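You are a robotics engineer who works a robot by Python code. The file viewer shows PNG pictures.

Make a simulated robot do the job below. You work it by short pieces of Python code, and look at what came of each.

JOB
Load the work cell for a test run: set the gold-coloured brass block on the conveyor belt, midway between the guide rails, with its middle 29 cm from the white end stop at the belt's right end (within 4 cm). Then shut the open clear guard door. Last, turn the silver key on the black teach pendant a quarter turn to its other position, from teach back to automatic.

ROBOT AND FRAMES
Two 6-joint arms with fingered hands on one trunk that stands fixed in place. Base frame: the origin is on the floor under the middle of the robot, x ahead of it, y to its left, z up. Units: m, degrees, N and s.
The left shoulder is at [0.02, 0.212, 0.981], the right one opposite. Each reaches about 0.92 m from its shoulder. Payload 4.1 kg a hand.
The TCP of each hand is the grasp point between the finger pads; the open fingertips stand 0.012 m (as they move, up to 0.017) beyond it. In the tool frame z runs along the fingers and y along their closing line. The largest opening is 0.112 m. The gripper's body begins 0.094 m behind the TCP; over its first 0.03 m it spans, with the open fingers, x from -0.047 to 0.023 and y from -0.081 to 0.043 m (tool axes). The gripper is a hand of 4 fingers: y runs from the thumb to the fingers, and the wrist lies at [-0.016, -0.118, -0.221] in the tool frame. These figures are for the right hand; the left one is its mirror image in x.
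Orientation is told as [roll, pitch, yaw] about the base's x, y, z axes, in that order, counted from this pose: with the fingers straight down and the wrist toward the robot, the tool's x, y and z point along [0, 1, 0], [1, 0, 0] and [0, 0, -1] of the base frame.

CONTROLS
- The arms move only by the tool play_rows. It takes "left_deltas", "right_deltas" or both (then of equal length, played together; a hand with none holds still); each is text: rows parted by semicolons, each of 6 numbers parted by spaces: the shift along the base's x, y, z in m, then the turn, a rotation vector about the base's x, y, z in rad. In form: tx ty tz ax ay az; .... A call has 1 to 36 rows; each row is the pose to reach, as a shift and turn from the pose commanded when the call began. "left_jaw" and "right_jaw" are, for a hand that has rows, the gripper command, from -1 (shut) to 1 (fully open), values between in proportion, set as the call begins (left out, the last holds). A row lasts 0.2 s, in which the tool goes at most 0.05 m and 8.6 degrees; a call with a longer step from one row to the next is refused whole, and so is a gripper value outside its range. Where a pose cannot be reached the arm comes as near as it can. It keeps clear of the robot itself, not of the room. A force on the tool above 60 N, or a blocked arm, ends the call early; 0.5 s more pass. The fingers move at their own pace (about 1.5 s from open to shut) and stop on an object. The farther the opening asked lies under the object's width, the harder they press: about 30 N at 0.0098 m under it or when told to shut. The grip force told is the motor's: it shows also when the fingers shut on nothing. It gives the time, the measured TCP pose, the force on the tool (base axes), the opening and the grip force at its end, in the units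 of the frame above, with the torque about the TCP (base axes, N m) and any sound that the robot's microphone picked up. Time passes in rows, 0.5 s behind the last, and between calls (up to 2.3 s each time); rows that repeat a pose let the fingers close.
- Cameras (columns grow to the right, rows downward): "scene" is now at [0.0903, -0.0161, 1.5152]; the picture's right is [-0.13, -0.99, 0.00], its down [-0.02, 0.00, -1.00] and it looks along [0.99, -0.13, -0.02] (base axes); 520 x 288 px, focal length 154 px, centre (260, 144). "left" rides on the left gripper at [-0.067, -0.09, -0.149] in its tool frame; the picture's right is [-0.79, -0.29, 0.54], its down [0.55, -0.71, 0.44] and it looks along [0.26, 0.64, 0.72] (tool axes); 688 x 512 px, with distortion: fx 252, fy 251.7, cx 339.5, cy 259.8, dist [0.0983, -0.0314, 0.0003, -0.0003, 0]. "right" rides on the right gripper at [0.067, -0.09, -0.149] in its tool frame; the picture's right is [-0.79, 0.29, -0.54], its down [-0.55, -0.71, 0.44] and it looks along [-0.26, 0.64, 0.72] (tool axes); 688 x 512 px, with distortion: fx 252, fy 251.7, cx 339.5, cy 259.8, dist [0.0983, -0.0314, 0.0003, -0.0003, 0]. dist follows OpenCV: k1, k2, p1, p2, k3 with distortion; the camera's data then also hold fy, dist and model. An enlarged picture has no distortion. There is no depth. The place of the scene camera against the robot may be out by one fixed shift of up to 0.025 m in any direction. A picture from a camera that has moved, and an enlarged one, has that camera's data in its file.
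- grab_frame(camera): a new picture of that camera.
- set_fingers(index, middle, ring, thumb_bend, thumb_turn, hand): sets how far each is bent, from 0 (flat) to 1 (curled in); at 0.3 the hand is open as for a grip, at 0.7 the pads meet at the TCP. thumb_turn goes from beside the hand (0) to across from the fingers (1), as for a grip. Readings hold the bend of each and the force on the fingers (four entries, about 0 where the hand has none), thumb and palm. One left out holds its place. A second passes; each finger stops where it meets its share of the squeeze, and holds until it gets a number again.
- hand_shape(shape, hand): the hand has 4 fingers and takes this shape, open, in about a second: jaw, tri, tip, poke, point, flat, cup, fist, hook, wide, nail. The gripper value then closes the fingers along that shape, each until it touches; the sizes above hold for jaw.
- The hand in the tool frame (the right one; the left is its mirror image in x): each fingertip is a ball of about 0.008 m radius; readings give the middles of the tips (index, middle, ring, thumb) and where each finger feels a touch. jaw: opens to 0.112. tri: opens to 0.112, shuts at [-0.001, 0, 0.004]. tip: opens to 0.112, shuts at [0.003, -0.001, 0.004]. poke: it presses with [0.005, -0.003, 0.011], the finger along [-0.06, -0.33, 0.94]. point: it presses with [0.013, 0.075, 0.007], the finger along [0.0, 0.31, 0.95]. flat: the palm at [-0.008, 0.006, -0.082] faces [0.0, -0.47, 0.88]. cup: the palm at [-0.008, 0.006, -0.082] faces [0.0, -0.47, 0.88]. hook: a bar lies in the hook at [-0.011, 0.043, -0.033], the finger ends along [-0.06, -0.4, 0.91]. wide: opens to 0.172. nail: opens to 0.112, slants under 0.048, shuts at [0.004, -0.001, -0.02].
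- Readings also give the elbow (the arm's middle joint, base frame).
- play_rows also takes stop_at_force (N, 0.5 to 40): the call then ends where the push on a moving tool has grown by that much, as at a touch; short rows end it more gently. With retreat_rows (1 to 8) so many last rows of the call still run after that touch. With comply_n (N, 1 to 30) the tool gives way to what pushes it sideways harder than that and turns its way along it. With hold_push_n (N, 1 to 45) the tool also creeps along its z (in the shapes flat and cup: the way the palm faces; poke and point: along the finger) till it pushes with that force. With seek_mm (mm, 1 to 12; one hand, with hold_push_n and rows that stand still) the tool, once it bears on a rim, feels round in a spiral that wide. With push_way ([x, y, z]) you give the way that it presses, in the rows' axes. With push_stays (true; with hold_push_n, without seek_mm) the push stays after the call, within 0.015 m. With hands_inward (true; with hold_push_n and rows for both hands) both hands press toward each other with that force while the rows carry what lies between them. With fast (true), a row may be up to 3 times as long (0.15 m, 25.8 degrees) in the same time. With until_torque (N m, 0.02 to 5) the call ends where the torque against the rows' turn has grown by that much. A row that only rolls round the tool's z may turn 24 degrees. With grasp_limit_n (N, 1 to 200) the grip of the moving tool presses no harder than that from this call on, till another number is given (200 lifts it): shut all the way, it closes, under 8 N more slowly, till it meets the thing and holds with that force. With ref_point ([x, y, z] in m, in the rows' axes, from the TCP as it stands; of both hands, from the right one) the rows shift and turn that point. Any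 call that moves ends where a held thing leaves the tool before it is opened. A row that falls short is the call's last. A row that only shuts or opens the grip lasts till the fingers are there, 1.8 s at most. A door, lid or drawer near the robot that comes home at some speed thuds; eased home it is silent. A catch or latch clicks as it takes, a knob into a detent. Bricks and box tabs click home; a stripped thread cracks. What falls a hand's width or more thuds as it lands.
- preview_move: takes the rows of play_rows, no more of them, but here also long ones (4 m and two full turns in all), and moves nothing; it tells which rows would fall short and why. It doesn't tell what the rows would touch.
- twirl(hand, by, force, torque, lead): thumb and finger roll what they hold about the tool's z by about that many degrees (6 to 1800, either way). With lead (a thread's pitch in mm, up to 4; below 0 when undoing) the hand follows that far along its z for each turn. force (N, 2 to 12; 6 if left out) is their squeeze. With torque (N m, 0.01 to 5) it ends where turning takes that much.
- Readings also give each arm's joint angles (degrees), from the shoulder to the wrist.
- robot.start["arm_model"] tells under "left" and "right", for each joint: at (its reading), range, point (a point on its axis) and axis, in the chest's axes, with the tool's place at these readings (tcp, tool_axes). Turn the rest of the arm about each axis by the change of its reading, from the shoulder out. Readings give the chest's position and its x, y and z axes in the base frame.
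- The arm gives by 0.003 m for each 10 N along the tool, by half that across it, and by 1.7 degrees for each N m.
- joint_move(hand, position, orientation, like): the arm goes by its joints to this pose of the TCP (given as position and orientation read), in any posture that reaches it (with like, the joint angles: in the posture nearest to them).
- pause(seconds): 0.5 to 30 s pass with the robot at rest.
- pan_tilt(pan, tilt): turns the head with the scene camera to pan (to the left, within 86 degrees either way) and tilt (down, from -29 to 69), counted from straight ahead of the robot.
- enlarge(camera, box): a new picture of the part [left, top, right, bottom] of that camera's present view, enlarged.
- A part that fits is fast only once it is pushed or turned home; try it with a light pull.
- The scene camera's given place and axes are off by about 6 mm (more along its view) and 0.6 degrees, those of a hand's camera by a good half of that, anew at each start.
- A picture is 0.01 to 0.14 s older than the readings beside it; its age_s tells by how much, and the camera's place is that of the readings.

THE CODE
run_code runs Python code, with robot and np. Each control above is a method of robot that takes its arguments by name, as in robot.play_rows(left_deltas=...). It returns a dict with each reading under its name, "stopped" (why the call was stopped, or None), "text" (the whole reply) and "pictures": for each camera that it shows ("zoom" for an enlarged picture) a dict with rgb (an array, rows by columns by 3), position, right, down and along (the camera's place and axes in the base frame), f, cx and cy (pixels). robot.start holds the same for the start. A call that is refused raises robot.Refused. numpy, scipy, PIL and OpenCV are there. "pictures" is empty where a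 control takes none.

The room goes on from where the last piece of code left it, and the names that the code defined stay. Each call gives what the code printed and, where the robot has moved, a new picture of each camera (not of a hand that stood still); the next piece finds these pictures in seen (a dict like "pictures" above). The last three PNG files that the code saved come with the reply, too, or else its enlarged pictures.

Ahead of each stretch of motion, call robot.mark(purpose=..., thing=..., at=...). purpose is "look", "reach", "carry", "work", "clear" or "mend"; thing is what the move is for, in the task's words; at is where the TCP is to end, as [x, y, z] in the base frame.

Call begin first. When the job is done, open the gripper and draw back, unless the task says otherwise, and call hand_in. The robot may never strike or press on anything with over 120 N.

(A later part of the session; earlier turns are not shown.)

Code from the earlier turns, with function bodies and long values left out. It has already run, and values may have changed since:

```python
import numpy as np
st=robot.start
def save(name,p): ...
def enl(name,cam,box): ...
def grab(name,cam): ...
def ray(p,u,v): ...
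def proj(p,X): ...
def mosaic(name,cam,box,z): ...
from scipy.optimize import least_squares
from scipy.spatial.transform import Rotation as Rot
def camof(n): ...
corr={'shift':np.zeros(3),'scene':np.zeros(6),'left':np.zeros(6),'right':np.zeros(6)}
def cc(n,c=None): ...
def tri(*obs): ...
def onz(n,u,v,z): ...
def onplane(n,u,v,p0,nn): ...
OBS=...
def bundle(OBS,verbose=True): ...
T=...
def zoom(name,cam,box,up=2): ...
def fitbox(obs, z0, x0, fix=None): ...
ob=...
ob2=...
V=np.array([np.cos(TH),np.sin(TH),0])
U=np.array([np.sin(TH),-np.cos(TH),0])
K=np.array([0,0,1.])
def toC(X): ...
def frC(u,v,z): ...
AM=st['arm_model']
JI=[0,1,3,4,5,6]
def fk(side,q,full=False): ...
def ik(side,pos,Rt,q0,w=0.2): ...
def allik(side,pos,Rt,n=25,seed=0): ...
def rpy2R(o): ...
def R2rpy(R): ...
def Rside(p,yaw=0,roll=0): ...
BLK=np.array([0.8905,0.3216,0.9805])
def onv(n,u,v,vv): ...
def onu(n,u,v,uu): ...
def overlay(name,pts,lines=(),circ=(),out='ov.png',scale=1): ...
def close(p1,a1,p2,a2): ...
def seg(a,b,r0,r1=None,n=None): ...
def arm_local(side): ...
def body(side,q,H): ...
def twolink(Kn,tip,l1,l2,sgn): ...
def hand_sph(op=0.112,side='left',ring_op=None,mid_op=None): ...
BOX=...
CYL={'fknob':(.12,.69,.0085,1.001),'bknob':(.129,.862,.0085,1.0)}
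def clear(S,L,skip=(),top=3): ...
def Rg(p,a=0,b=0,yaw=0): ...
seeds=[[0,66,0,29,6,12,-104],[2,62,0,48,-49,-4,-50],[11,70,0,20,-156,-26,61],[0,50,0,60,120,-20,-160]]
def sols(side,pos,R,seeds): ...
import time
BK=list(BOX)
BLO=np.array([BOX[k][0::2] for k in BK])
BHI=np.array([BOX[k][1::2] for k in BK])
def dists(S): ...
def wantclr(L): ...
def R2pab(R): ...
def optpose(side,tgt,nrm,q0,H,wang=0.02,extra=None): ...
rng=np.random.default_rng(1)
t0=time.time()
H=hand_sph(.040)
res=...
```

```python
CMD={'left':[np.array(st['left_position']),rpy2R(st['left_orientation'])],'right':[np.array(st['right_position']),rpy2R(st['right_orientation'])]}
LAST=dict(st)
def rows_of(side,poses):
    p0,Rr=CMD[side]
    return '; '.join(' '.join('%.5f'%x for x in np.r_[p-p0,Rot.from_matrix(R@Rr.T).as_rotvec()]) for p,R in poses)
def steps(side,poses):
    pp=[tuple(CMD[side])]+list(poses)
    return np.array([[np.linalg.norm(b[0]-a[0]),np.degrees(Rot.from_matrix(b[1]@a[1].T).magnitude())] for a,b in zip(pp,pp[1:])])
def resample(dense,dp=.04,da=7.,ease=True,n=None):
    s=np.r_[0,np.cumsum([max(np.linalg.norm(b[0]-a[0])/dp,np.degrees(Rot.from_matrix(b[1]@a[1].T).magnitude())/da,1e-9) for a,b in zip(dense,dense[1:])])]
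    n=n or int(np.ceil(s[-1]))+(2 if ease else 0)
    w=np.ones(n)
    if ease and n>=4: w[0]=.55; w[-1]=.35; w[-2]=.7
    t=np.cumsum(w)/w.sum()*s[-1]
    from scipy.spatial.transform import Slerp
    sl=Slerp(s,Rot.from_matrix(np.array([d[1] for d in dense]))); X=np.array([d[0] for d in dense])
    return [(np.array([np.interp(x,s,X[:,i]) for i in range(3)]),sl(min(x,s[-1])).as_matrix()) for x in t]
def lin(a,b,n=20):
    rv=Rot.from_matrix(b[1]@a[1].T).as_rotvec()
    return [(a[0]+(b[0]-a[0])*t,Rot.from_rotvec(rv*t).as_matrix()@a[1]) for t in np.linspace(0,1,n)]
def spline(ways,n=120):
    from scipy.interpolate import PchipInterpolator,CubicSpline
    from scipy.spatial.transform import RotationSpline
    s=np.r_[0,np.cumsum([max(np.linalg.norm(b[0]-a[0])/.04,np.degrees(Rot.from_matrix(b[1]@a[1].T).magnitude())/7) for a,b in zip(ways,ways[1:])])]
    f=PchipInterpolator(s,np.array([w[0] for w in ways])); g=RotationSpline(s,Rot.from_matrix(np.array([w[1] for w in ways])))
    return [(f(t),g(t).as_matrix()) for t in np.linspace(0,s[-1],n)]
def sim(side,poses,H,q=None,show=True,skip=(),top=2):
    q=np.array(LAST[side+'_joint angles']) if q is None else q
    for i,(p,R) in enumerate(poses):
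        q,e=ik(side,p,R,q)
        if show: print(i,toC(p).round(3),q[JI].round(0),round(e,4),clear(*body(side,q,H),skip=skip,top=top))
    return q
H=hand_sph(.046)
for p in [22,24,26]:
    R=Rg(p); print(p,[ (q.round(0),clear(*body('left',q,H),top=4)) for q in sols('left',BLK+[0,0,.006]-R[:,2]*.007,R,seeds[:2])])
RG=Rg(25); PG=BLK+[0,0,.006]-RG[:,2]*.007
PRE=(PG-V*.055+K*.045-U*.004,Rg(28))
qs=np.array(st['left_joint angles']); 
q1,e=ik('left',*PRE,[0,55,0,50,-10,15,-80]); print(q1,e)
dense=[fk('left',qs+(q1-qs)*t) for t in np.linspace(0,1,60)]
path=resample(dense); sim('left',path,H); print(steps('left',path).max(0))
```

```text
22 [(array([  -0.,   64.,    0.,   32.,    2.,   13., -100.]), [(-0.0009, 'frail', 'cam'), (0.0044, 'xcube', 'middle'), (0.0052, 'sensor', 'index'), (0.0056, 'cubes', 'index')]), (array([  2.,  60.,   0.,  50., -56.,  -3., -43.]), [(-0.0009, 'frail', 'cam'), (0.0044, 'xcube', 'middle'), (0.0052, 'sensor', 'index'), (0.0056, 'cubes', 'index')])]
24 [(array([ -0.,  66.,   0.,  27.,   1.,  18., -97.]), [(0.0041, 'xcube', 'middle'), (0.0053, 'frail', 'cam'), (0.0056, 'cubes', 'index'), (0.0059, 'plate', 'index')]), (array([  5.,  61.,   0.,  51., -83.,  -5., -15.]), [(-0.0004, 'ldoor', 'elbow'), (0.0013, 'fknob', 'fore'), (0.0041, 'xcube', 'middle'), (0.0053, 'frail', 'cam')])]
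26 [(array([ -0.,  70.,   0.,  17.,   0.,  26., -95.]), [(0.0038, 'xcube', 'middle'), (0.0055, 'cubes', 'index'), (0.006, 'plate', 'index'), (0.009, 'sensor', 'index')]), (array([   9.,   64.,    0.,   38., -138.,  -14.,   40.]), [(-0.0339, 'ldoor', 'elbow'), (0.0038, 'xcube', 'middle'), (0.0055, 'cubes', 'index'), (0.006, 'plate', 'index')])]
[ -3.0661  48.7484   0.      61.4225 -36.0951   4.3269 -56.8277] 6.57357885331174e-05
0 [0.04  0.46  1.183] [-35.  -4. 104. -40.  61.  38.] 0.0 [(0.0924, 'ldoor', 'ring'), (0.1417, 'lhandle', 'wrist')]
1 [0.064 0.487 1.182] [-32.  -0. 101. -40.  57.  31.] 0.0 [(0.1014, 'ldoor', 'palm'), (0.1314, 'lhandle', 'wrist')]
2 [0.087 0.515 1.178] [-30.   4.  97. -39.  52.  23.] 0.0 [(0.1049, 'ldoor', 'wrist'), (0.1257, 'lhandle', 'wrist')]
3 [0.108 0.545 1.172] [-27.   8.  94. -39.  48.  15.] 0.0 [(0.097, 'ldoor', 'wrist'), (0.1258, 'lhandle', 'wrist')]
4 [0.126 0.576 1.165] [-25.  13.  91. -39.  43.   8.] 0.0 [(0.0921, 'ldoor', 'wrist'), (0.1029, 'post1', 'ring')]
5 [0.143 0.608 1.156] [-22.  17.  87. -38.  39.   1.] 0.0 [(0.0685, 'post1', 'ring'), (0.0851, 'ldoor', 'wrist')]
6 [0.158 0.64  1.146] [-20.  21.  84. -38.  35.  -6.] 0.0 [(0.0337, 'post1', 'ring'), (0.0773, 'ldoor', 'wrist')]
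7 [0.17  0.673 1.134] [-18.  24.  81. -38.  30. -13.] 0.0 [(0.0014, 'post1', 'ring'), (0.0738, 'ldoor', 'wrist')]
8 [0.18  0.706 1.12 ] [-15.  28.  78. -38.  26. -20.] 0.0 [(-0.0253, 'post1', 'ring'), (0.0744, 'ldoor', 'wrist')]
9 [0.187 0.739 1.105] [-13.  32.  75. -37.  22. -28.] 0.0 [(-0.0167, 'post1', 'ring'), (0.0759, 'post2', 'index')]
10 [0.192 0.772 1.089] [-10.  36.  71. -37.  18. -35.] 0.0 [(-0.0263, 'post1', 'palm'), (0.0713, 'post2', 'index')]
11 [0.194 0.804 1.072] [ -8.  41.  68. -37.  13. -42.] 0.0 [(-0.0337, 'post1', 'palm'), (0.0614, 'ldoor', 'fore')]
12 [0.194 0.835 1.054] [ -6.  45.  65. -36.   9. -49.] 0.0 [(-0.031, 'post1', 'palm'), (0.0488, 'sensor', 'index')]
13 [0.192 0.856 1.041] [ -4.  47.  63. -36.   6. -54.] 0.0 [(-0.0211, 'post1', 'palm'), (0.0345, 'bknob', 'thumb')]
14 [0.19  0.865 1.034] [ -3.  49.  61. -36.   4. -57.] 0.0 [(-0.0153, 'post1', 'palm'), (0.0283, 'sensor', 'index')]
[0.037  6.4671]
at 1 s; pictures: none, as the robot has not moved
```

```python
def jac(side,q):
    pos,Rt,fr=fk(side,q,True); m=AM[side]; J=[]
    for i in JI:
        R,t=fr[i]; a=R@np.array(m['axis'][i]); p=R@np.array(m['point'][i])+t
        J.append(np.r_[np.cross(a,pos-p),.2*a])
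    return np.array(J).T
def detj(side,q): return np.linalg.det(jac(side,q))*1e5
for q in [qs,[0,66,0,27,1,18,-97],[0,70,0,17,0,26,-95],[2,60,0,50,-56,-3,-43],[-1,64,0,38,-34,9,-58],q1,[-1,36,0,82,-18,12,-57],[0,35,0,91,-63,11,-13]]:
    print(np.round(q),round(detj('left',q),2),np.linalg.svd(jac('left',q))[1][-1].round(4))
def full(x): q=np.zeros(7); q[JI]=x; return q
def optpath(side,qa,qb,H,N=14,init=None,margin=1.6,dmin=3.,extra=None,wfun=None,nfev=40):
    from scipy.sparse import lil_matrix
    qa=np.array(qa,float);qb=np.array(qb,float)
    X0=np.array([(qa+(qb-qa)*t)[JI] for t in np.linspace(0,1,N+2)[1:-1]]) if init is None else np.array(init)
    sg=np.sign(detj(side,qa)); L=body(side,qa,H)[1]; W=(wfun or wantclr)(L)
    def one(x,k):
        q=full(x); S,_=body(side,q,H); p,R=fk(side,q)
        mg=margin(k/(N+1)) if callable(margin) else margin
        r=[np.maximum((W*mg)[None]-dists(S),0).max(1)*3,[.002*max(dmin-sg*detj(side,q),0)]]
        if extra: r.append(extra(q,p,R,k/(N+1)))
        return np.concatenate(r),np.r_[p,p-.15*R[:,2],np.radians(x)*.06]
    Fa=one(qa[JI],0)[1];Fb=one(qb[JI],N+1)[1]; nr=len(one(X0[0],1)[0]); nf=len(Fa)
    def res(x):
        o=[one(xx,k+1) for k,xx in enumerate(x.reshape(N,6))]
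        F=np.array([Fa]+[a[1] for a in o]+[Fb])
        return np.r_[np.concatenate([a[0] for a in o]),(F[2:]-2*F[1:-1]+F[:-2]).ravel()*.6,np.diff(F,axis=0).ravel()*.08]
    sp=lil_matrix((N*nr+N*nf+(N+1)*nf,N*6),dtype=int)
    for k in range(N):
        sp[k*nr:(k+1)*nr,k*6:k*6+6]=1
        sp[N*nr+max(k-1,0)*nf:N*nr+min(k+2,N)*nf,k*6:k*6+6]=1
        sp[N*nr+N*nf+k*nf:N*nr+N*nf+(k+2)*nf,k*6:k*6+6]=1
    s=least_squares(res,X0.ravel(),jac_sparsity=sp,x_scale=10.,max_nfev=nfev,tr_options={'atol':1e-10,'btol':1e-10,'maxiter':500})
    return np.array([qa]+[full(x) for x in s.x.reshape(N,6)]+[qb]),s.cost
def densify(side,Q,n=120):
    from scipy.interpolate import CubicSpline
    f=CubicSpline(np.linspace(0,1,len(Q)),Q,bc_type='natural'); return [fk(side,f(t)) for t in np.linspace(0,1,n)]
RG=Rg(24.5); PG=BLK+[0,0,.006]-RG[:,2]*.007
qg,e=ik('left',PG,RG,[0,66,0,27,1,18,-97]); print(qg,e,detj('left',qg))
PRE=(PG-V*.016+K*.032-U*.002,Rg(26))
q1,e=ik('left',*PRE,qg); print(q1,e,detj('left',q1),clear(*body('left',q1,H),top=4))
ways=[tuple(CMD['left']),(frC(.07,.62,1.16),Rg(55,10,-35)),(frC(.11,.79,1.08),Rg(42,8,-15)),PRE]
d=spline(ways,16); q=qs; init=[]
for p,R in d[1:-1]:
    q,e=ik('left',p,R,q); init.append(q[JI])
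t0=time.time()
Q,c=optpath('left',qs,q1,H,init=init,margin=lambda t:2.2-1.0*t**3,dmin=2.,wfun=lambda L:np.maximum(wantclr(L),.012))
print(c,time.time()-t0)
path=resample(densify('left',Q)); sim('left',path,H); print(steps('left',path).max(0)); print([round(detj('left',q),1) for q in Q])
```

```text
[-36.  -7.   0. 106. -40.  64.  42.] -21.56 0.0749
[  0  66   0  27   1  18 -97] -4.16 0.0237
[  0  70   0  17   0  26 -95] -1.69 0.0072
[  2  60   0  50 -56  -3 -43] 3.65 0.0085
[ -1  64   0  38 -34   9 -58] -0.77 0.0026
[ -3.  49.   0.  61. -36.   4. -57.] -0.0 0.0
[ -1  36   0  82 -18  12 -57] -6.86 0.0153
[  0  35   0  91 -63  11 -13] -5.67 0.0099
[ -0.3432  66.2589   0.      25.4076   0.5578  19.1821 -96.5715] 9.736794858675886e-10 -3.8920706880261817
[ -1.9474  60.0027   0.      33.8054  -4.5319  18.2924 -90.2384] 5.2746678682204113e-08 -5.374636504114047 [(0.0136, 'post1', 'palm'), (0.0176, 'cubes', 'index'), (0.0278, 'sensor2', 'index'), (0.0283, 'bknob', 'thumb')]
0.00017132064306622183 15.631264925003052
0 [0.026 0.465 1.178] [-34.  -4. 105. -41.  63.  38.] 0.0 [(0.0792, 'ldoor', 'ring'), (0.1388, 'lhandle', 'wrist')]
1 [0.024 0.499 1.168] [-30.  -1. 102. -42.  61.  30.] 0.0 [(0.0644, 'ldoor', 'ring'), (0.1232, 'lhandle', 'wrist')]
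2 [0.023 0.532 1.159] [-26.   3.  99. -43.  60.  22.] 0.0 [(0.061, 'ldoor', 'ring'), (0.1128, 'lhandle', 'wrist')]
3 [0.023 0.564 1.15 ] [-23.   7.  96. -44.  58.  15.] 0.0 [(0.0469, 'ldoor', 'thumb'), (0.1084, 'lhandle', 'wrist')]
4 [0.023 0.597 1.142] [-20.  11.  92. -45.  57.   7.] 0.0 [(0.0387, 'ldoor', 'thumb'), (0.1105, 'lhandle', 'wrist')]
5 [0.025 0.629 1.134] [-17.  15.  87. -46.  56.  -1.] 0.0 [(0.0386, 'ldoor', 'wrist'), (0.1188, 'lhandle', 'wrist')]
6 [0.028 0.662 1.126] [-15.  20.  83. -46.  54.  -9.] 0.0 [(0.0391, 'ldoor', 'wrist'), (0.1062, 'post1', 'ring')]
7 [0.033 0.694 1.117] [-13.  24.  78. -46.  53. -18.] 0.0 [(0.0401, 'ldoor', 'wrist'), (0.0866, 'post1', 'middle')]
8 [0.04  0.727 1.108] [-11.  29.  72. -46.  52. -26.] 0.0 [(0.0464, 'ldoor', 'wrist'), (0.0704, 'post1', 'palm')]
9 [0.049 0.76  1.098] [ -9.  33.  66. -45.  50. -35.] 0.0 [(0.0544, 'ldoor', 'fore'), (0.057, 'post1', 'palm')]
10 [0.061 0.791 1.088] [ -8.  38.  59. -43.  48. -44.] 0.0 [(0.0459, 'post1', 'palm'), (0.0482, 'ldoor', 'fore')]
11 [0.078 0.822 1.076] [ -7.  43.  53. -40.  45. -53.] 0.0 [(0.0334, 'post1', 'palm'), (0.0432, 'ldoor', 'fore')]
12 [0.099 0.849 1.064] [ -5.  48.  46. -36.  41. -63.] 0.0 [(0.0231, 'post1', 'palm'), (0.0343, 'bknob', 'index')]
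13 [0.124 0.871 1.051] [ -4.  52.  41. -30.  36. -71.] 0.0 [(0.0189, 'post1', 'palm'), (0.0267, 'bknob', 'index')]
14 [0.149 0.886 1.04 ] [ -3.  55.  37. -22.  30. -78.] 0.0 [(0.0177, 'post1', 'palm'), (0.036, 'sensor', 'index')]
15 [0.172 0.896 1.03 ] [ -3.  58.  35. -14.  25. -85.] 0.0 [(0.0158, 'post1', 'palm'), (0.0284, 'sensor2', 'index')]
16 [0.186 0.902 1.024] [ -2.  59.  34.  -8.  20. -88.] 0.0 [(0.014, 'post1', 'palm'), (0.024, 'cubes', 'index')]
17 [0.192 0.904 1.021] [ -2.  60.  34.  -5.  18. -90.] 0.0 [(0.0136, 'post1', 'palm'), (0.0176, 'cubes', 'index')]
[0.0366 6.5479]
[np.float64(-21.6), np.float64(-23.1), np.float64(-24.4), np.float64(-25.6), np.float64(-26.3), np.float64(-26.6), np.float64(-26.4), np.float64(-25.4), np.float64(-23.7), np.float64(-21.3), np.float64(-18.3), np.float64(-15.0), np.float64(-11.7), np.float64(-8.9), np.float64(-7.0), np.float64(-5.4)]
at 1 s; pictures: none, as the robot has not moved
```

```python
print(toC(tri(('s_blk2',369,167),('mL',739,365))[0]),toC(tri(('s_blk2',389,561),('L_blk',535,642))[0]),toC(onz('L_blk',535,642,.963)))
pv=robot.preview_move(left_deltas=rows_of('left',path+[(PG,RG)])); print(pv['text'])
robot.mark(purpose="reach",thing="brass block",at=PG.round(3).tolist())
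def show(r,side):
    global LAST
    LAST=r
    print('stopped:',r['stopped'],'t',r['time_s'])
    for k in ['position','orientation','force','wrist_torque','opening','gripper_force','finger forces','fingertips','bend','joint angles']: print(' ',k,r[side+'_'+k])
    print('  cell',toC(r[side+'_position']),[ (k,v) for k,v in r.items() if 'sound' in k or 'hear' in k])
r=robot.hand_shape(shape='tip',hand='left'); show(r,'left')
```

```text
[0.1886 0.7695 1.2178] [0.1845 0.7543 0.9641] [0.1852 0.7556 0.963 ]
every row is in reach
left fingertips at the last pose, as now bent (base frame): [[0.917, 0.264, 0.976], [0.926, 0.269, 0.997], [0.931, 0.272, 1.02], [0.853, 0.374, 0.988]]
stopped: None t 2.3
  position [0.3945, 0.2117, 1.1831]
  orientation [0.0, 0.0, 0.0]
  force [1.2, -0.7, 0.8]
  wrist_torque [0.01, -0.01, 0.0]
  opening 0.1081
  gripper_force 0.0
  finger forces [0.1, 0.1, 0.0, 0.0, 0.0, 0.0]
  fingertips [[-0.0117, 0.0619, 0.0045], [0.0114, -0.0124, -0.0292], [0.0272, -0.0201, -0.0399], [-0.0001, -0.0639, 0.0023]]
  bend [0.31, 0.88, 0.91, 0.3, 0.97]
  joint angles [-36.4, -6.6, 0.0, 106.0, -40.0, 63.9, 42.4]
  cell [0.0272 0.4469 1.1831] []
at 2 s; pictures: scene, left
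```

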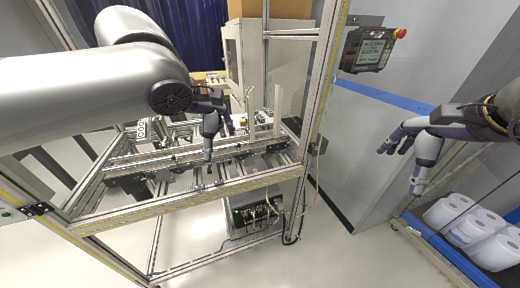

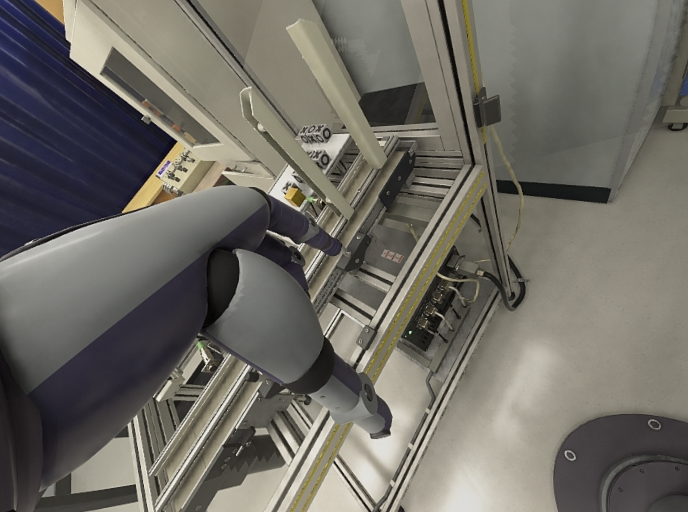

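```python
def hand_tip(op,side='left'):
    S,L=hand_sph(op,'left'); keep=[i for i,l in enumerate(L) if l not in('middle','ring')]
    S=[S[i] for i in keep]; L=[L[i] for i in keep]
    for nm,x,tip in [('middle',.011,[.0114,-.0124,-.0292]),('ring',.035,[.027,-.02,-.04])]:
        mid=[(x+tip[0])/2,.026,-.035]; s=seg([x,.028,-.088],mid,.012,.0105)+seg(mid,tip,.0105,.008); S+=s; L+=[nm]*len(s)
    S=np.array(S)
    if side=='right': S[:,0]*=-1
    return S,L
def play(side,poses,jaw=None,**kw):
    a={side+'_deltas':rows_of(side,poses)}
    if jaw is not None: a[side+'_jaw']=jaw
    r=robot.play_rows(**a,**kw)
    meas=[np.array(r[side+'_position']),rpy2R(r[side+'_orientation'])]
    CMD[side]=meas if (r['stopped'] or any(k in kw for k in('comply_n','hold_push_n'))) else [poses[-1][0].copy(),poses[-1][1].copy()]
    show(r,side)
    print('  err',(meas[0]-poses[-1][0]).round(4),round(np.degrees(Rot.from_matrix(meas[1]@poses[-1][1].T).magnitude()),2))
    extra=[l for l in r['text'].split('\n') if not l.startswith(('left_','right_','time_s','chest','head'))]
    if extra: print('  TEXT',extra)
    return r
H=hand_tip(.046)
dn=densify('left',Q,200)
i1=int(np.argmin([abs(toC(p)[0]-.105) for p,R in dn]))
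pathA=resample(dn[:i1+1]); print(len(pathA),steps('left',pathA).max(0))
r=play('left',pathA,jaw=2*.047/.112-1)
print(clear(*body('left',r['left_joint angles'],H),top=5), fk('left',r['left_joint angles'])[0]-r['left_position'])
```

```text
14 [0.0371 6.6618]
stopped: None t 5.6
  position [0.7827, 0.3607, 1.0603]
  orientation [53.6, 18.9, -51.0]
  force [0.6, -0.6, -0.1]
  wrist_torque [-0.04, 0.01, 0.0]
  opening 0.0459
  gripper_force 0.1
  finger forces [0.0, 0.1, 0.0, 0.0, 0.0, 0.0]
  fingertips [[-0.0094, 0.03, 0.0047], [0.0116, -0.0151, -0.0348], [0.0268, -0.0214, -0.0453], [0.0003, -0.0332, 0.0041]]
  bend [0.54, 0.91, 0.93, 0.54, 1.0]
  joint angles [-5.0, 48.7, 0.0, 45.2, -34.5, 39.5, -64.9]
  cell [0.1044 0.8555 1.0603] []
  err [-0.0004  0.0007 -0.0001] 0.16
  TEXT ["left joints allow a turn about the tool's z of: [0.0, 0.0]"]
[(0.0211, 'post1', 'palm'), (0.0314, 'bknob', 'index'), (0.0392, 'ldoor', 'fore'), (0.0717, 'sensor', 'index'), (0.0763, 'brail', 'index')] [ 0.0004 -0.0007  0.0003]
at 6 s; pictures: scene, left
```

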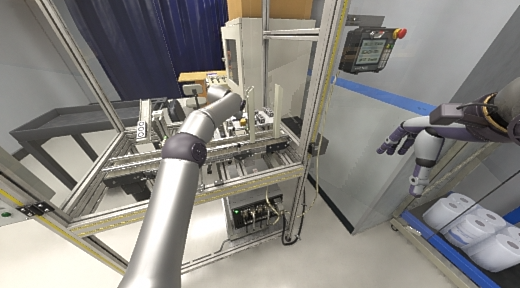

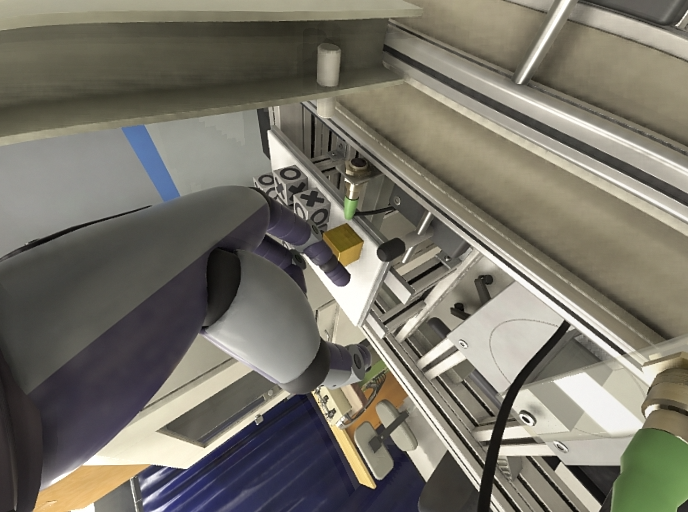

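```python
zoom('L_c1','left',[290,190,410,280],2)
q=mosaic('L_c2','left',[250,0,688,330],3)
zoom('s_c1','scene',[180,75,290,145],3);
```

```text
at 6 s; pictures: L_c1.png, L_c2.png, s_c1.png
```

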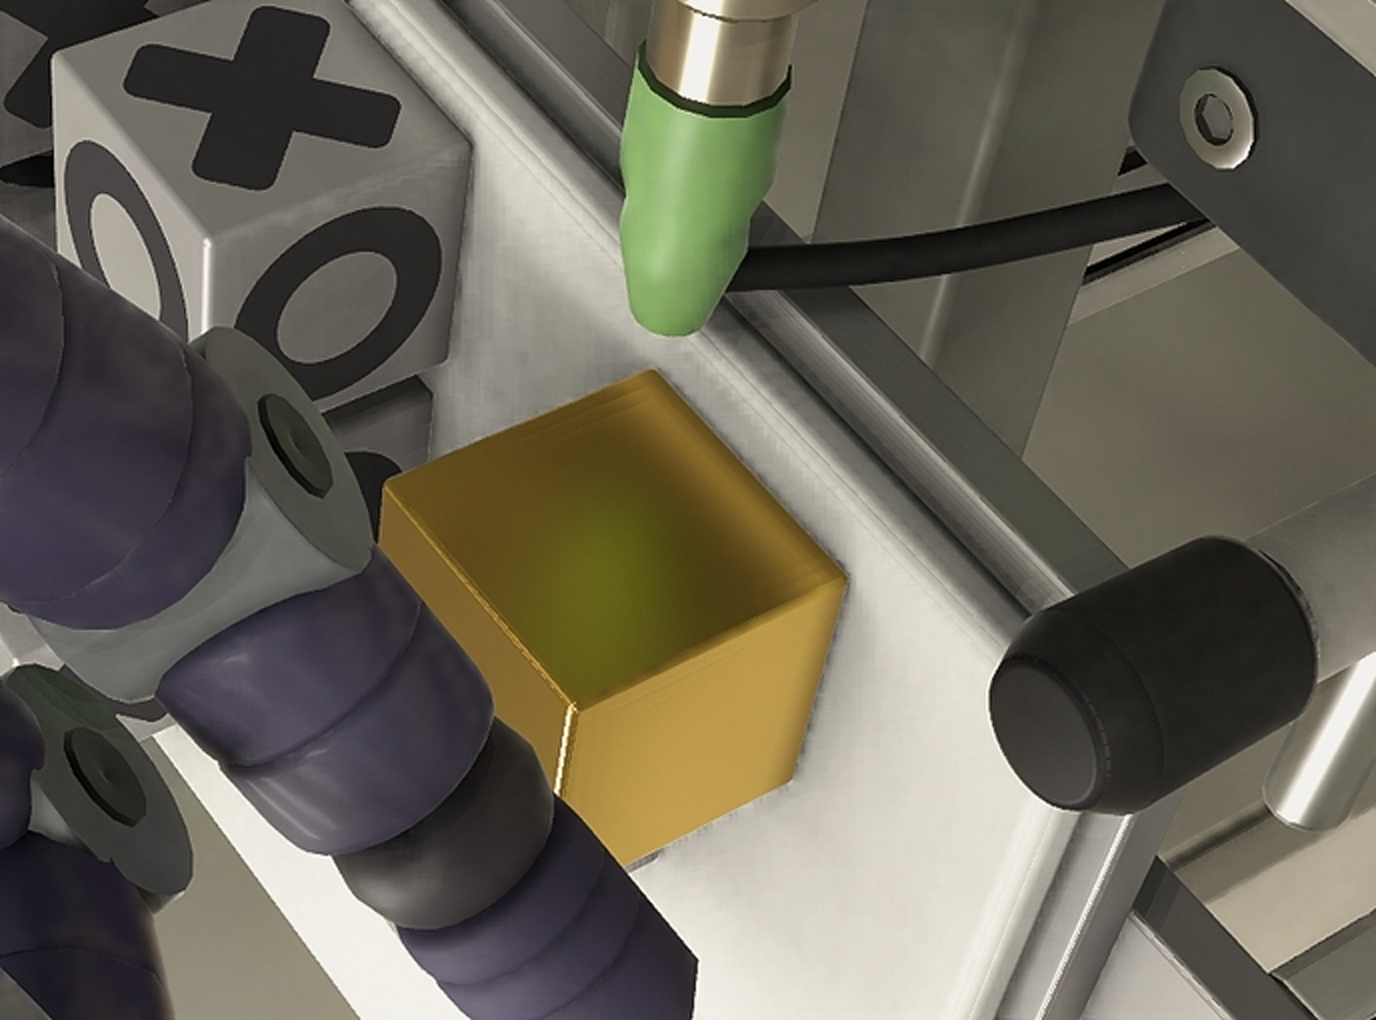

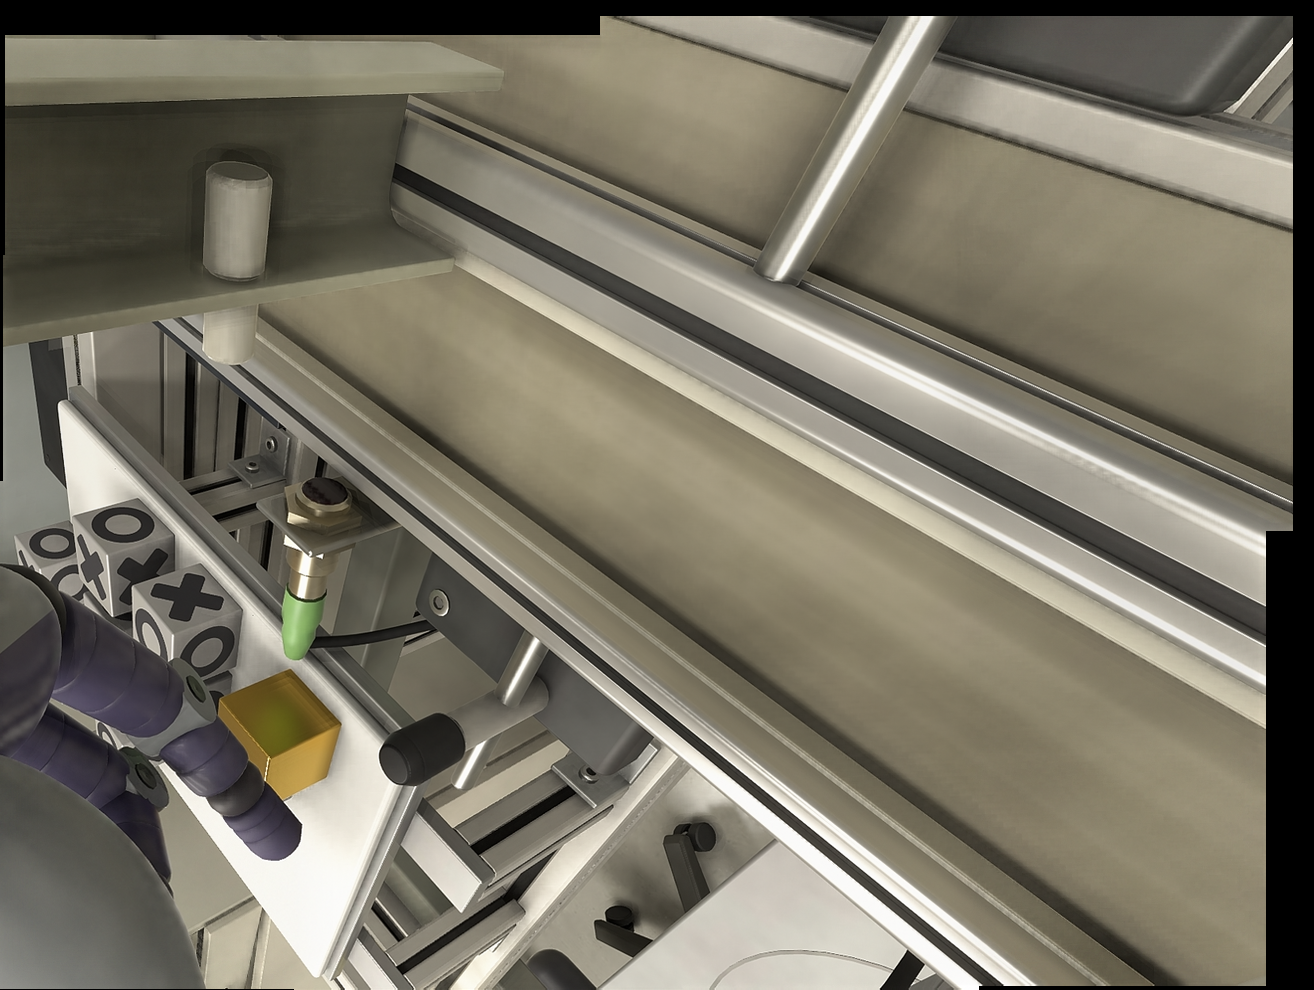

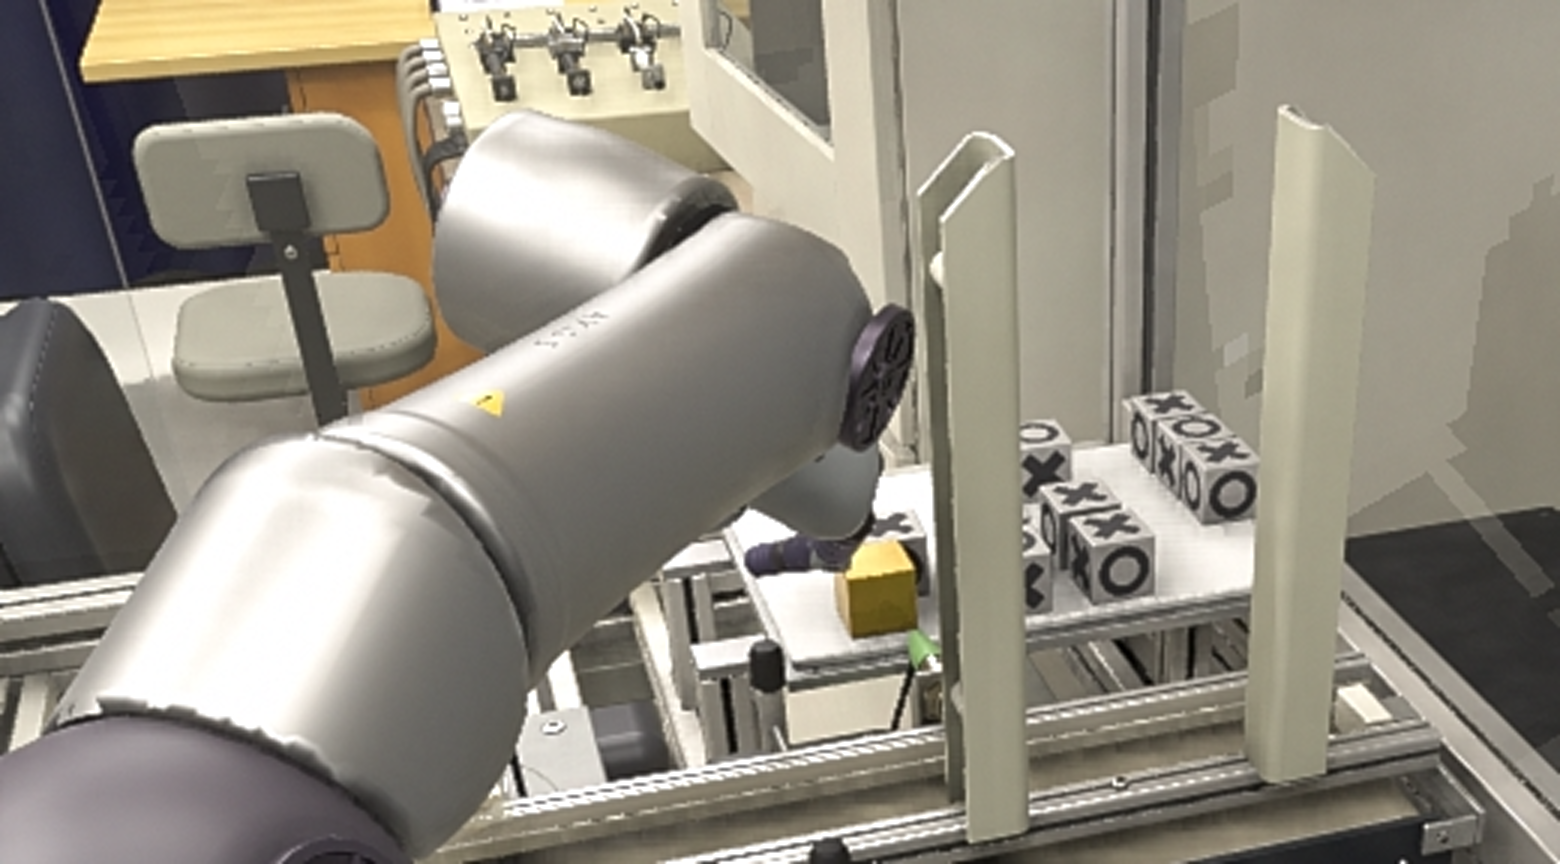

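```python
OBS.update({
'bFBR':[('s_b3',523,490),('L_b3',823,608),('R_blk',731,114),('L_c1',652,369)],
'bFBL':[('s_b3',371,514),('L_b3',668,846),('L_c1',848,577)],
'bFTL':[('s_b3',361,374),('L_b3',476,665),('L_c1',575,707)],
'bFTR':[('s_b3',516,349),('L_b3',635,424),('L_c1',386,483)],
'bBBL':[('s_b3',332,440),('L_b3',515,797),('L_c1',793,780)],
'nFBL':[('R_blk',830,177),('L_c1',472,143)],
'nFTL':[('R_blk',834,92),('L_c1',207,238)],
'p1f':[('R_blk',570,347),('s_blk2',402,586),('L_blk',588,661),('L_c2',503,72)],
'p1b':[('s_blk2',389,561),('L_blk',535,642),('L_c2',453,270)],
})
bundle(OBS,False); print(corr)
for k in ['bFBR','bFBL','bFTL','bFTR','bBBL','nFBL','nFTL','p1f','p1b','rs','s4','c1']:
    X,e=tri(*OBS[k]); print(k,toC(X),e)
print('bknob',toC(tri(('L_c1',1047,731),('s_c1',764,649))[0]))
for k in ['stop_bl','stop_br','knob']: print(k,toC(tri(*T[k])[0]))
ob3=ob+[('L_c1',652,369,(1,-1,0)),('L_c1',848,577,(-1,-1,0)),('L_c1',575,707,(-1,-1,1)),('L_c1',386,483,(1,-1,1)),('L_c1',793,780,(-1,1,0))]
for z0 in [.962,.963,.964,.965]:
    x,e=fitbox(ob3,z0,[.89,.32,.55,.035,.035,.035]); print(z0,x.round(4),np.degrees(x[2]),e,toC([x[0],x[1],z0]))
# rail lines as planes: intersect close view with the first view
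def vz(n,u,v):
    o,d=ray(cc(n),u,v); return np.array([o@V,o[2]]),np.array([d@V,d[2]])
def line2(a,b):
    o1,d1=vz(*a);o2,d2=vz(*b); t=np.linalg.solve(np.array([d1,-d2]).T,o2-o1); return (o1+t[0]*d1).round(4)
print('belt front edge',line2(('L_c2',1000,143),('L_blk',700,650)),line2(('L_c2',1000,143),('R_blk',700,484)))
for z in [.958,.962]: print('front guide inner',z,toC(onz('L_c2',900,521,z)),toC(onz('L_c2',1250,716,z)))
for z in [.955,.962]: print('back guide top',z,toC(onz('L_c2',900,832,z)),toC(onz('L_c2',600,596,z)))
for z in [.965]: print('back rail top',z,toC(onz('L_c2',900,878,z)),toC(onz('L_c2',600,640,z)))
```

```text
{'shift': array([ 0.007 ,  0.0049, -0.0226]), 'scene': array([-0.0001,  0.0005,  0.0012, -0.0024, -0.0135, -0.006 ]), 'left': array([ 0.0015,  0.0004,  0.0019,  0.001 , -0.0017, -0.0038]), 'right': array([ 0.0009, -0.0031, -0.0029,  0.0009, -0.003 ,  0.0003])}
bFBR [0.209  0.9    0.9712] [0.0002, 0.0004, 0.0011, 0.0005]
bFBL [0.1763 0.9003 0.9704] [0.0007, 0.0004, 0.0003]
bFTL [0.1772 0.9017 1.0025] [0.0002, 0.0002, 0.0]
bFTR [0.2098 0.9012 1.003 ] [0.0002, 0.0002, 0.0001]
bBBL [0.1757 0.9329 0.9709] [0.0011, 0.0006, 0.0006]
nFBL [0.2442 0.8968 0.9696] [0.0005, 0.0005]
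nFTL [0.2438 0.8957 1.0025] [0.0009, 0.0009]
p1f [0.1834 0.7196 0.9686] [0.0004, 0.0003, 0.0007, 0.0002]
p1b [0.1848 0.7533 0.9661] [0.0005, 0.0006, 0.0001]
rs [0.2571 0.7399 0.9702] [0.0004, 0.0003, 0.0002]
s4 [0.3941 0.6971 0.9379] [0.0005, 0.0004, 0.0001]
c1 [0.0095 0.5964 0.8845] [0.0002, 0.0002]
bknob [0.1261 0.8475 1.0035]
stop_bl [0.382  0.7852 0.9665]
stop_br [0.3958 0.7859 0.9673]
knob [0.1197 0.6849 1.003 ]
0.962 [0.8931 0.3199 0.5621 0.0321 0.0356 0.0359] 32.20624804038554 16.921226526217595 [0.1971 0.928  0.962 ]
0.963 [0.8917 0.3197 0.5622 0.0322 0.0353 0.0356] 32.20914027612299 15.406834352046689 [0.1966 0.9267 0.963 ]
0.964 [0.8903 0.3194 0.5623 0.0323 0.035  0.0352] 32.21584542782692 13.880721430080897 [0.1961 0.9253 0.964 ]
0.965 [0.8889 0.3192 0.5625 0.0324 0.0347 0.0348] 32.2265485635008 12.342766178200135 [0.1955 0.924  0.965 ]
belt front edge [0.713  0.9303] [0.7118 0.9399]
front guide inner 0.958 [0.0785 0.7552 0.958 ] [0.0265 0.7544 0.958 ]
front guide inner 0.962 [0.0777 0.7536 0.962 ] [0.0271 0.7528 0.962 ]
back guide top 0.955 [0.0394 0.8043 0.955 ] [0.1197 0.8034 0.955 ]
back guide top 0.962 [0.0399 0.7994 0.962 ] [0.1168 0.7987 0.962 ]
back rail top 0.965 [0.0337 0.8052 0.965 ] [0.11   0.8058 0.965 ]
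at 6 s; pictures: none, as the robot has not moved
```

```python
for z0 in [.969,.970,.971,.972]:
    x,e=fitbox(ob3,z0,[.89,.32,.55,.035,.035,.035]); print(z0,x.round(4),np.degrees(x[2]),e,toC([x[0],x[1],z0]))
def tips(r,side):
    return np.array(r[side+'_fingertips'])@rpy2R(r[side+'_orientation']).T+r[side+'_position']
zoom('L_c3','left',[270,230,450,400],2)
tp=tips(LAST,'left')
overlay('L_c3',tp,[],[(t,.008) for t in tp],'ov3.png')
overlay('s_c1',tp,[],[(s[:3],s[3]) for s in body('left',LAST['left_joint angles'],H)[0][10:40]]+[(tp[0],.008)],'ov4.png')
```

```text
0.969 [0.8832 0.3183 0.564  0.0328 0.0334 0.0334] 32.312202250895886 6.07015070173287 [0.1933 0.9187 0.969 ]
0.97 [0.8818 0.3181 0.5645 0.0329 0.0331 0.033 ] 32.345156511833444 4.471184483955652 [0.1928 0.9174 0.97  ]
0.971 [0.8804 0.3178 0.5652 0.033  0.0328 0.0327] 32.38307979948444 2.859642474942257 [0.1922 0.9161 0.971 ]
0.972 [0.879  0.3176 0.5659 0.0331 0.0324 0.0323] 32.42615751754774 2.3349051166581787 [0.1917 0.9148 0.972 ]
at 6 s; pictures: L_c3.png, ov3.png, ov4.png
```

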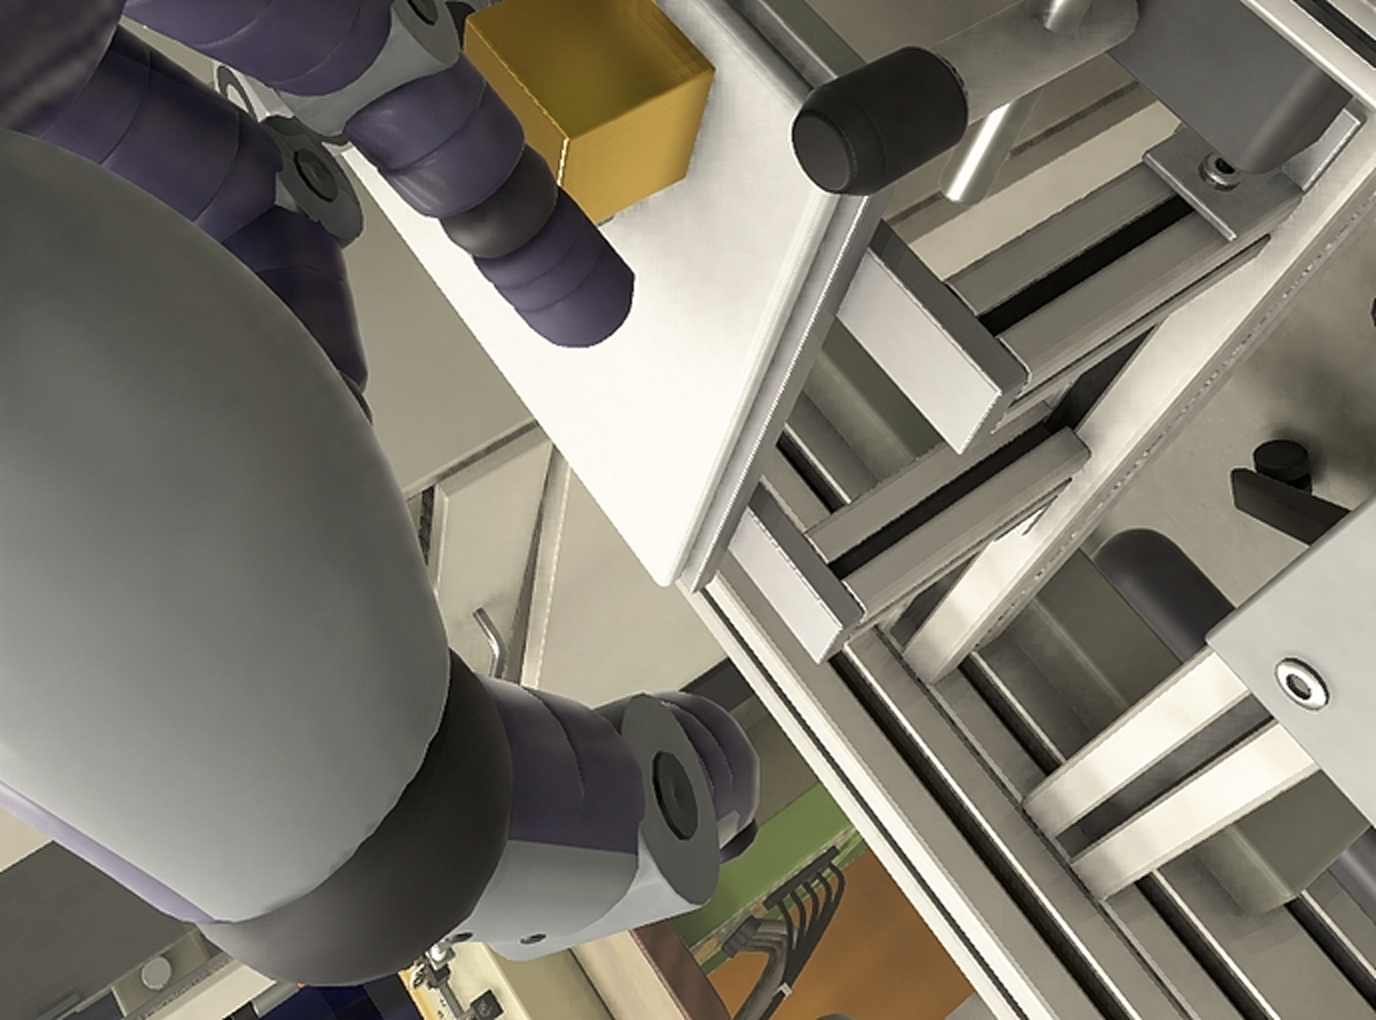

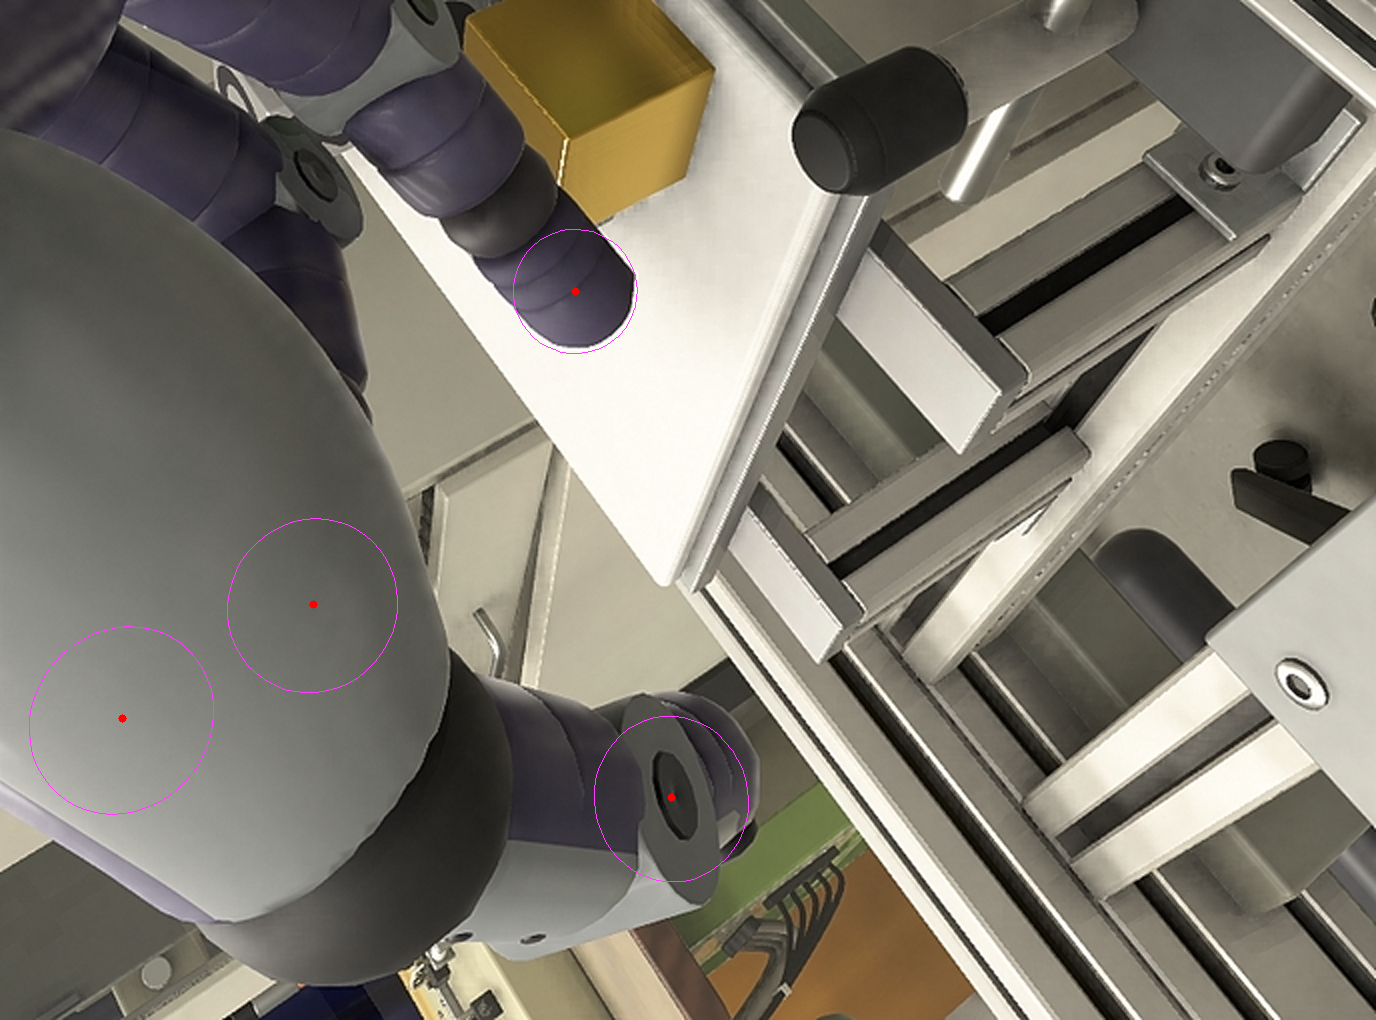

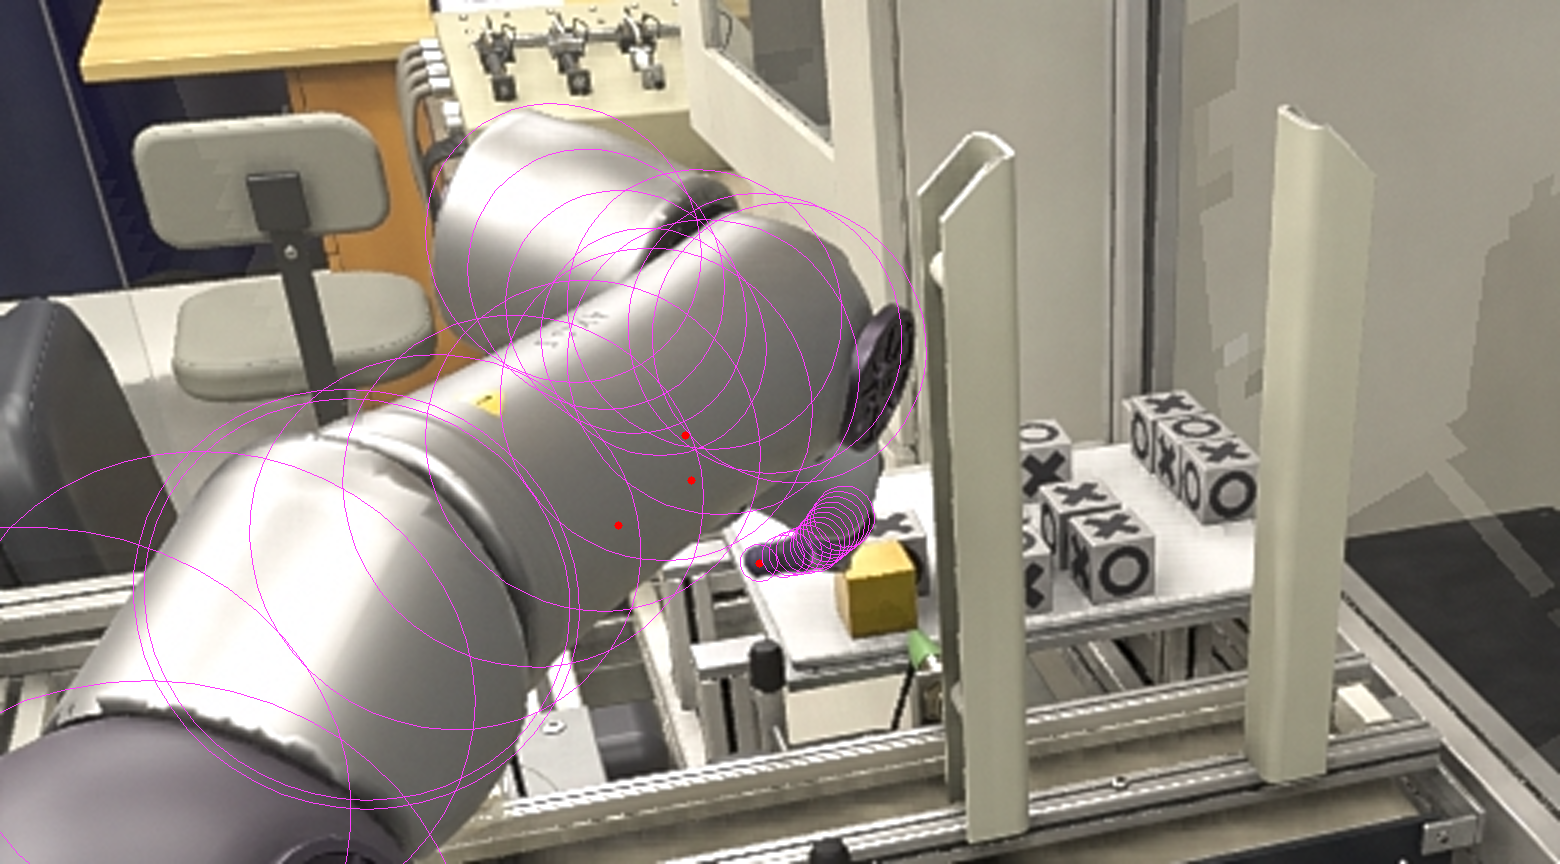

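```python
e1=toC(tri(('s_belt',158,434),('L_rail',184,694))[0]); e2=toC(tri(('s_belt',166,451),('L_rail',258,696))[0]); print(e1,e2,toC(tri(('s_belt',322,539),('L_rail',884,615))[0]),toC(tri(*T['blueTL'])[0]))
print('front guide',line2(('L_c2',900,521),('L_rail',275,1008)),line2(('L_c2',900,521),('L_rail',750,258)))
print('back guide top',line2(('L_c2',900,832),('L_rail',258,696)),'bottom',line2(('L_c2',900,797),('L_rail',312,692)))
print('belt edge',line2(('L_c2',1000,143),('L_rail',884,622)))
for z in [.962,.967,.97]: print(z,'front guide inner',toC(onz('L_c2',900,521,z)),toC(onz('L_c2',1250,716,z)),'back guide',toC(onz('L_c2',900,832,z)),'back rail top',toC(onz('L_c2',900,878,z)))
print('xcube',fitbox(ob2,0.971,[.93,.33,.55,.035,.035,.035]))
print('door edge',onv('s_edge',497,527,.572),onv('L_edge',748,783,.572),toC(tri(('s_edge',497,527),('L_edge',748,783))[0]))
print('sensor',toC(tri(('L_c1',668,325),('L_b3',830,635))[0]),toC(tri(('L_c2',325,490),('L_b3',1225,745),('R_blk',697,208))[0]))
```

```text
[-0.4411  0.8001  0.9711] [-0.4425  0.7995  0.9595] [-0.3466  0.7068  0.9479] [0.2664 0.7043 0.9464]
front guide [0.7536 0.9622] [0.7529 0.9638]
back guide top [0.8042 0.9552] bottom [0.8032 0.9475]
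belt edge [0.7116 0.9415]
0.962 front guide inner [0.0777 0.7536 0.962 ] [0.0271 0.7528 0.962 ] back guide [0.0399 0.7994 0.962 ] back rail top [0.0333 0.8075 0.962 ]
0.967 front guide inner [0.0769 0.7516 0.967 ] [0.0279 0.7508 0.967 ] back guide [0.0403 0.796  0.967 ] back rail top [0.0339 0.8037 0.967 ]
0.97 front guide inner [0.0764 0.7504 0.97  ] [0.0283 0.7496 0.97  ] back guide [0.0405 0.7939 0.97  ] back rail top [0.0343 0.8015 0.97  ]
xcube (array([0.9176, 0.3216, 0.5118, 0.0326, 0.0321, 0.0332]), np.float64(0.4737823961633418))
door edge [-0.0501  0.5721  0.8704] [-0.0479  0.572   0.8736] [-0.0502  0.5767  0.8647]
sensor [0.2035 0.8873 0.9754] [0.2059 0.8203 0.9731]
at 6 s; pictures: none, as the robot has not moved
```

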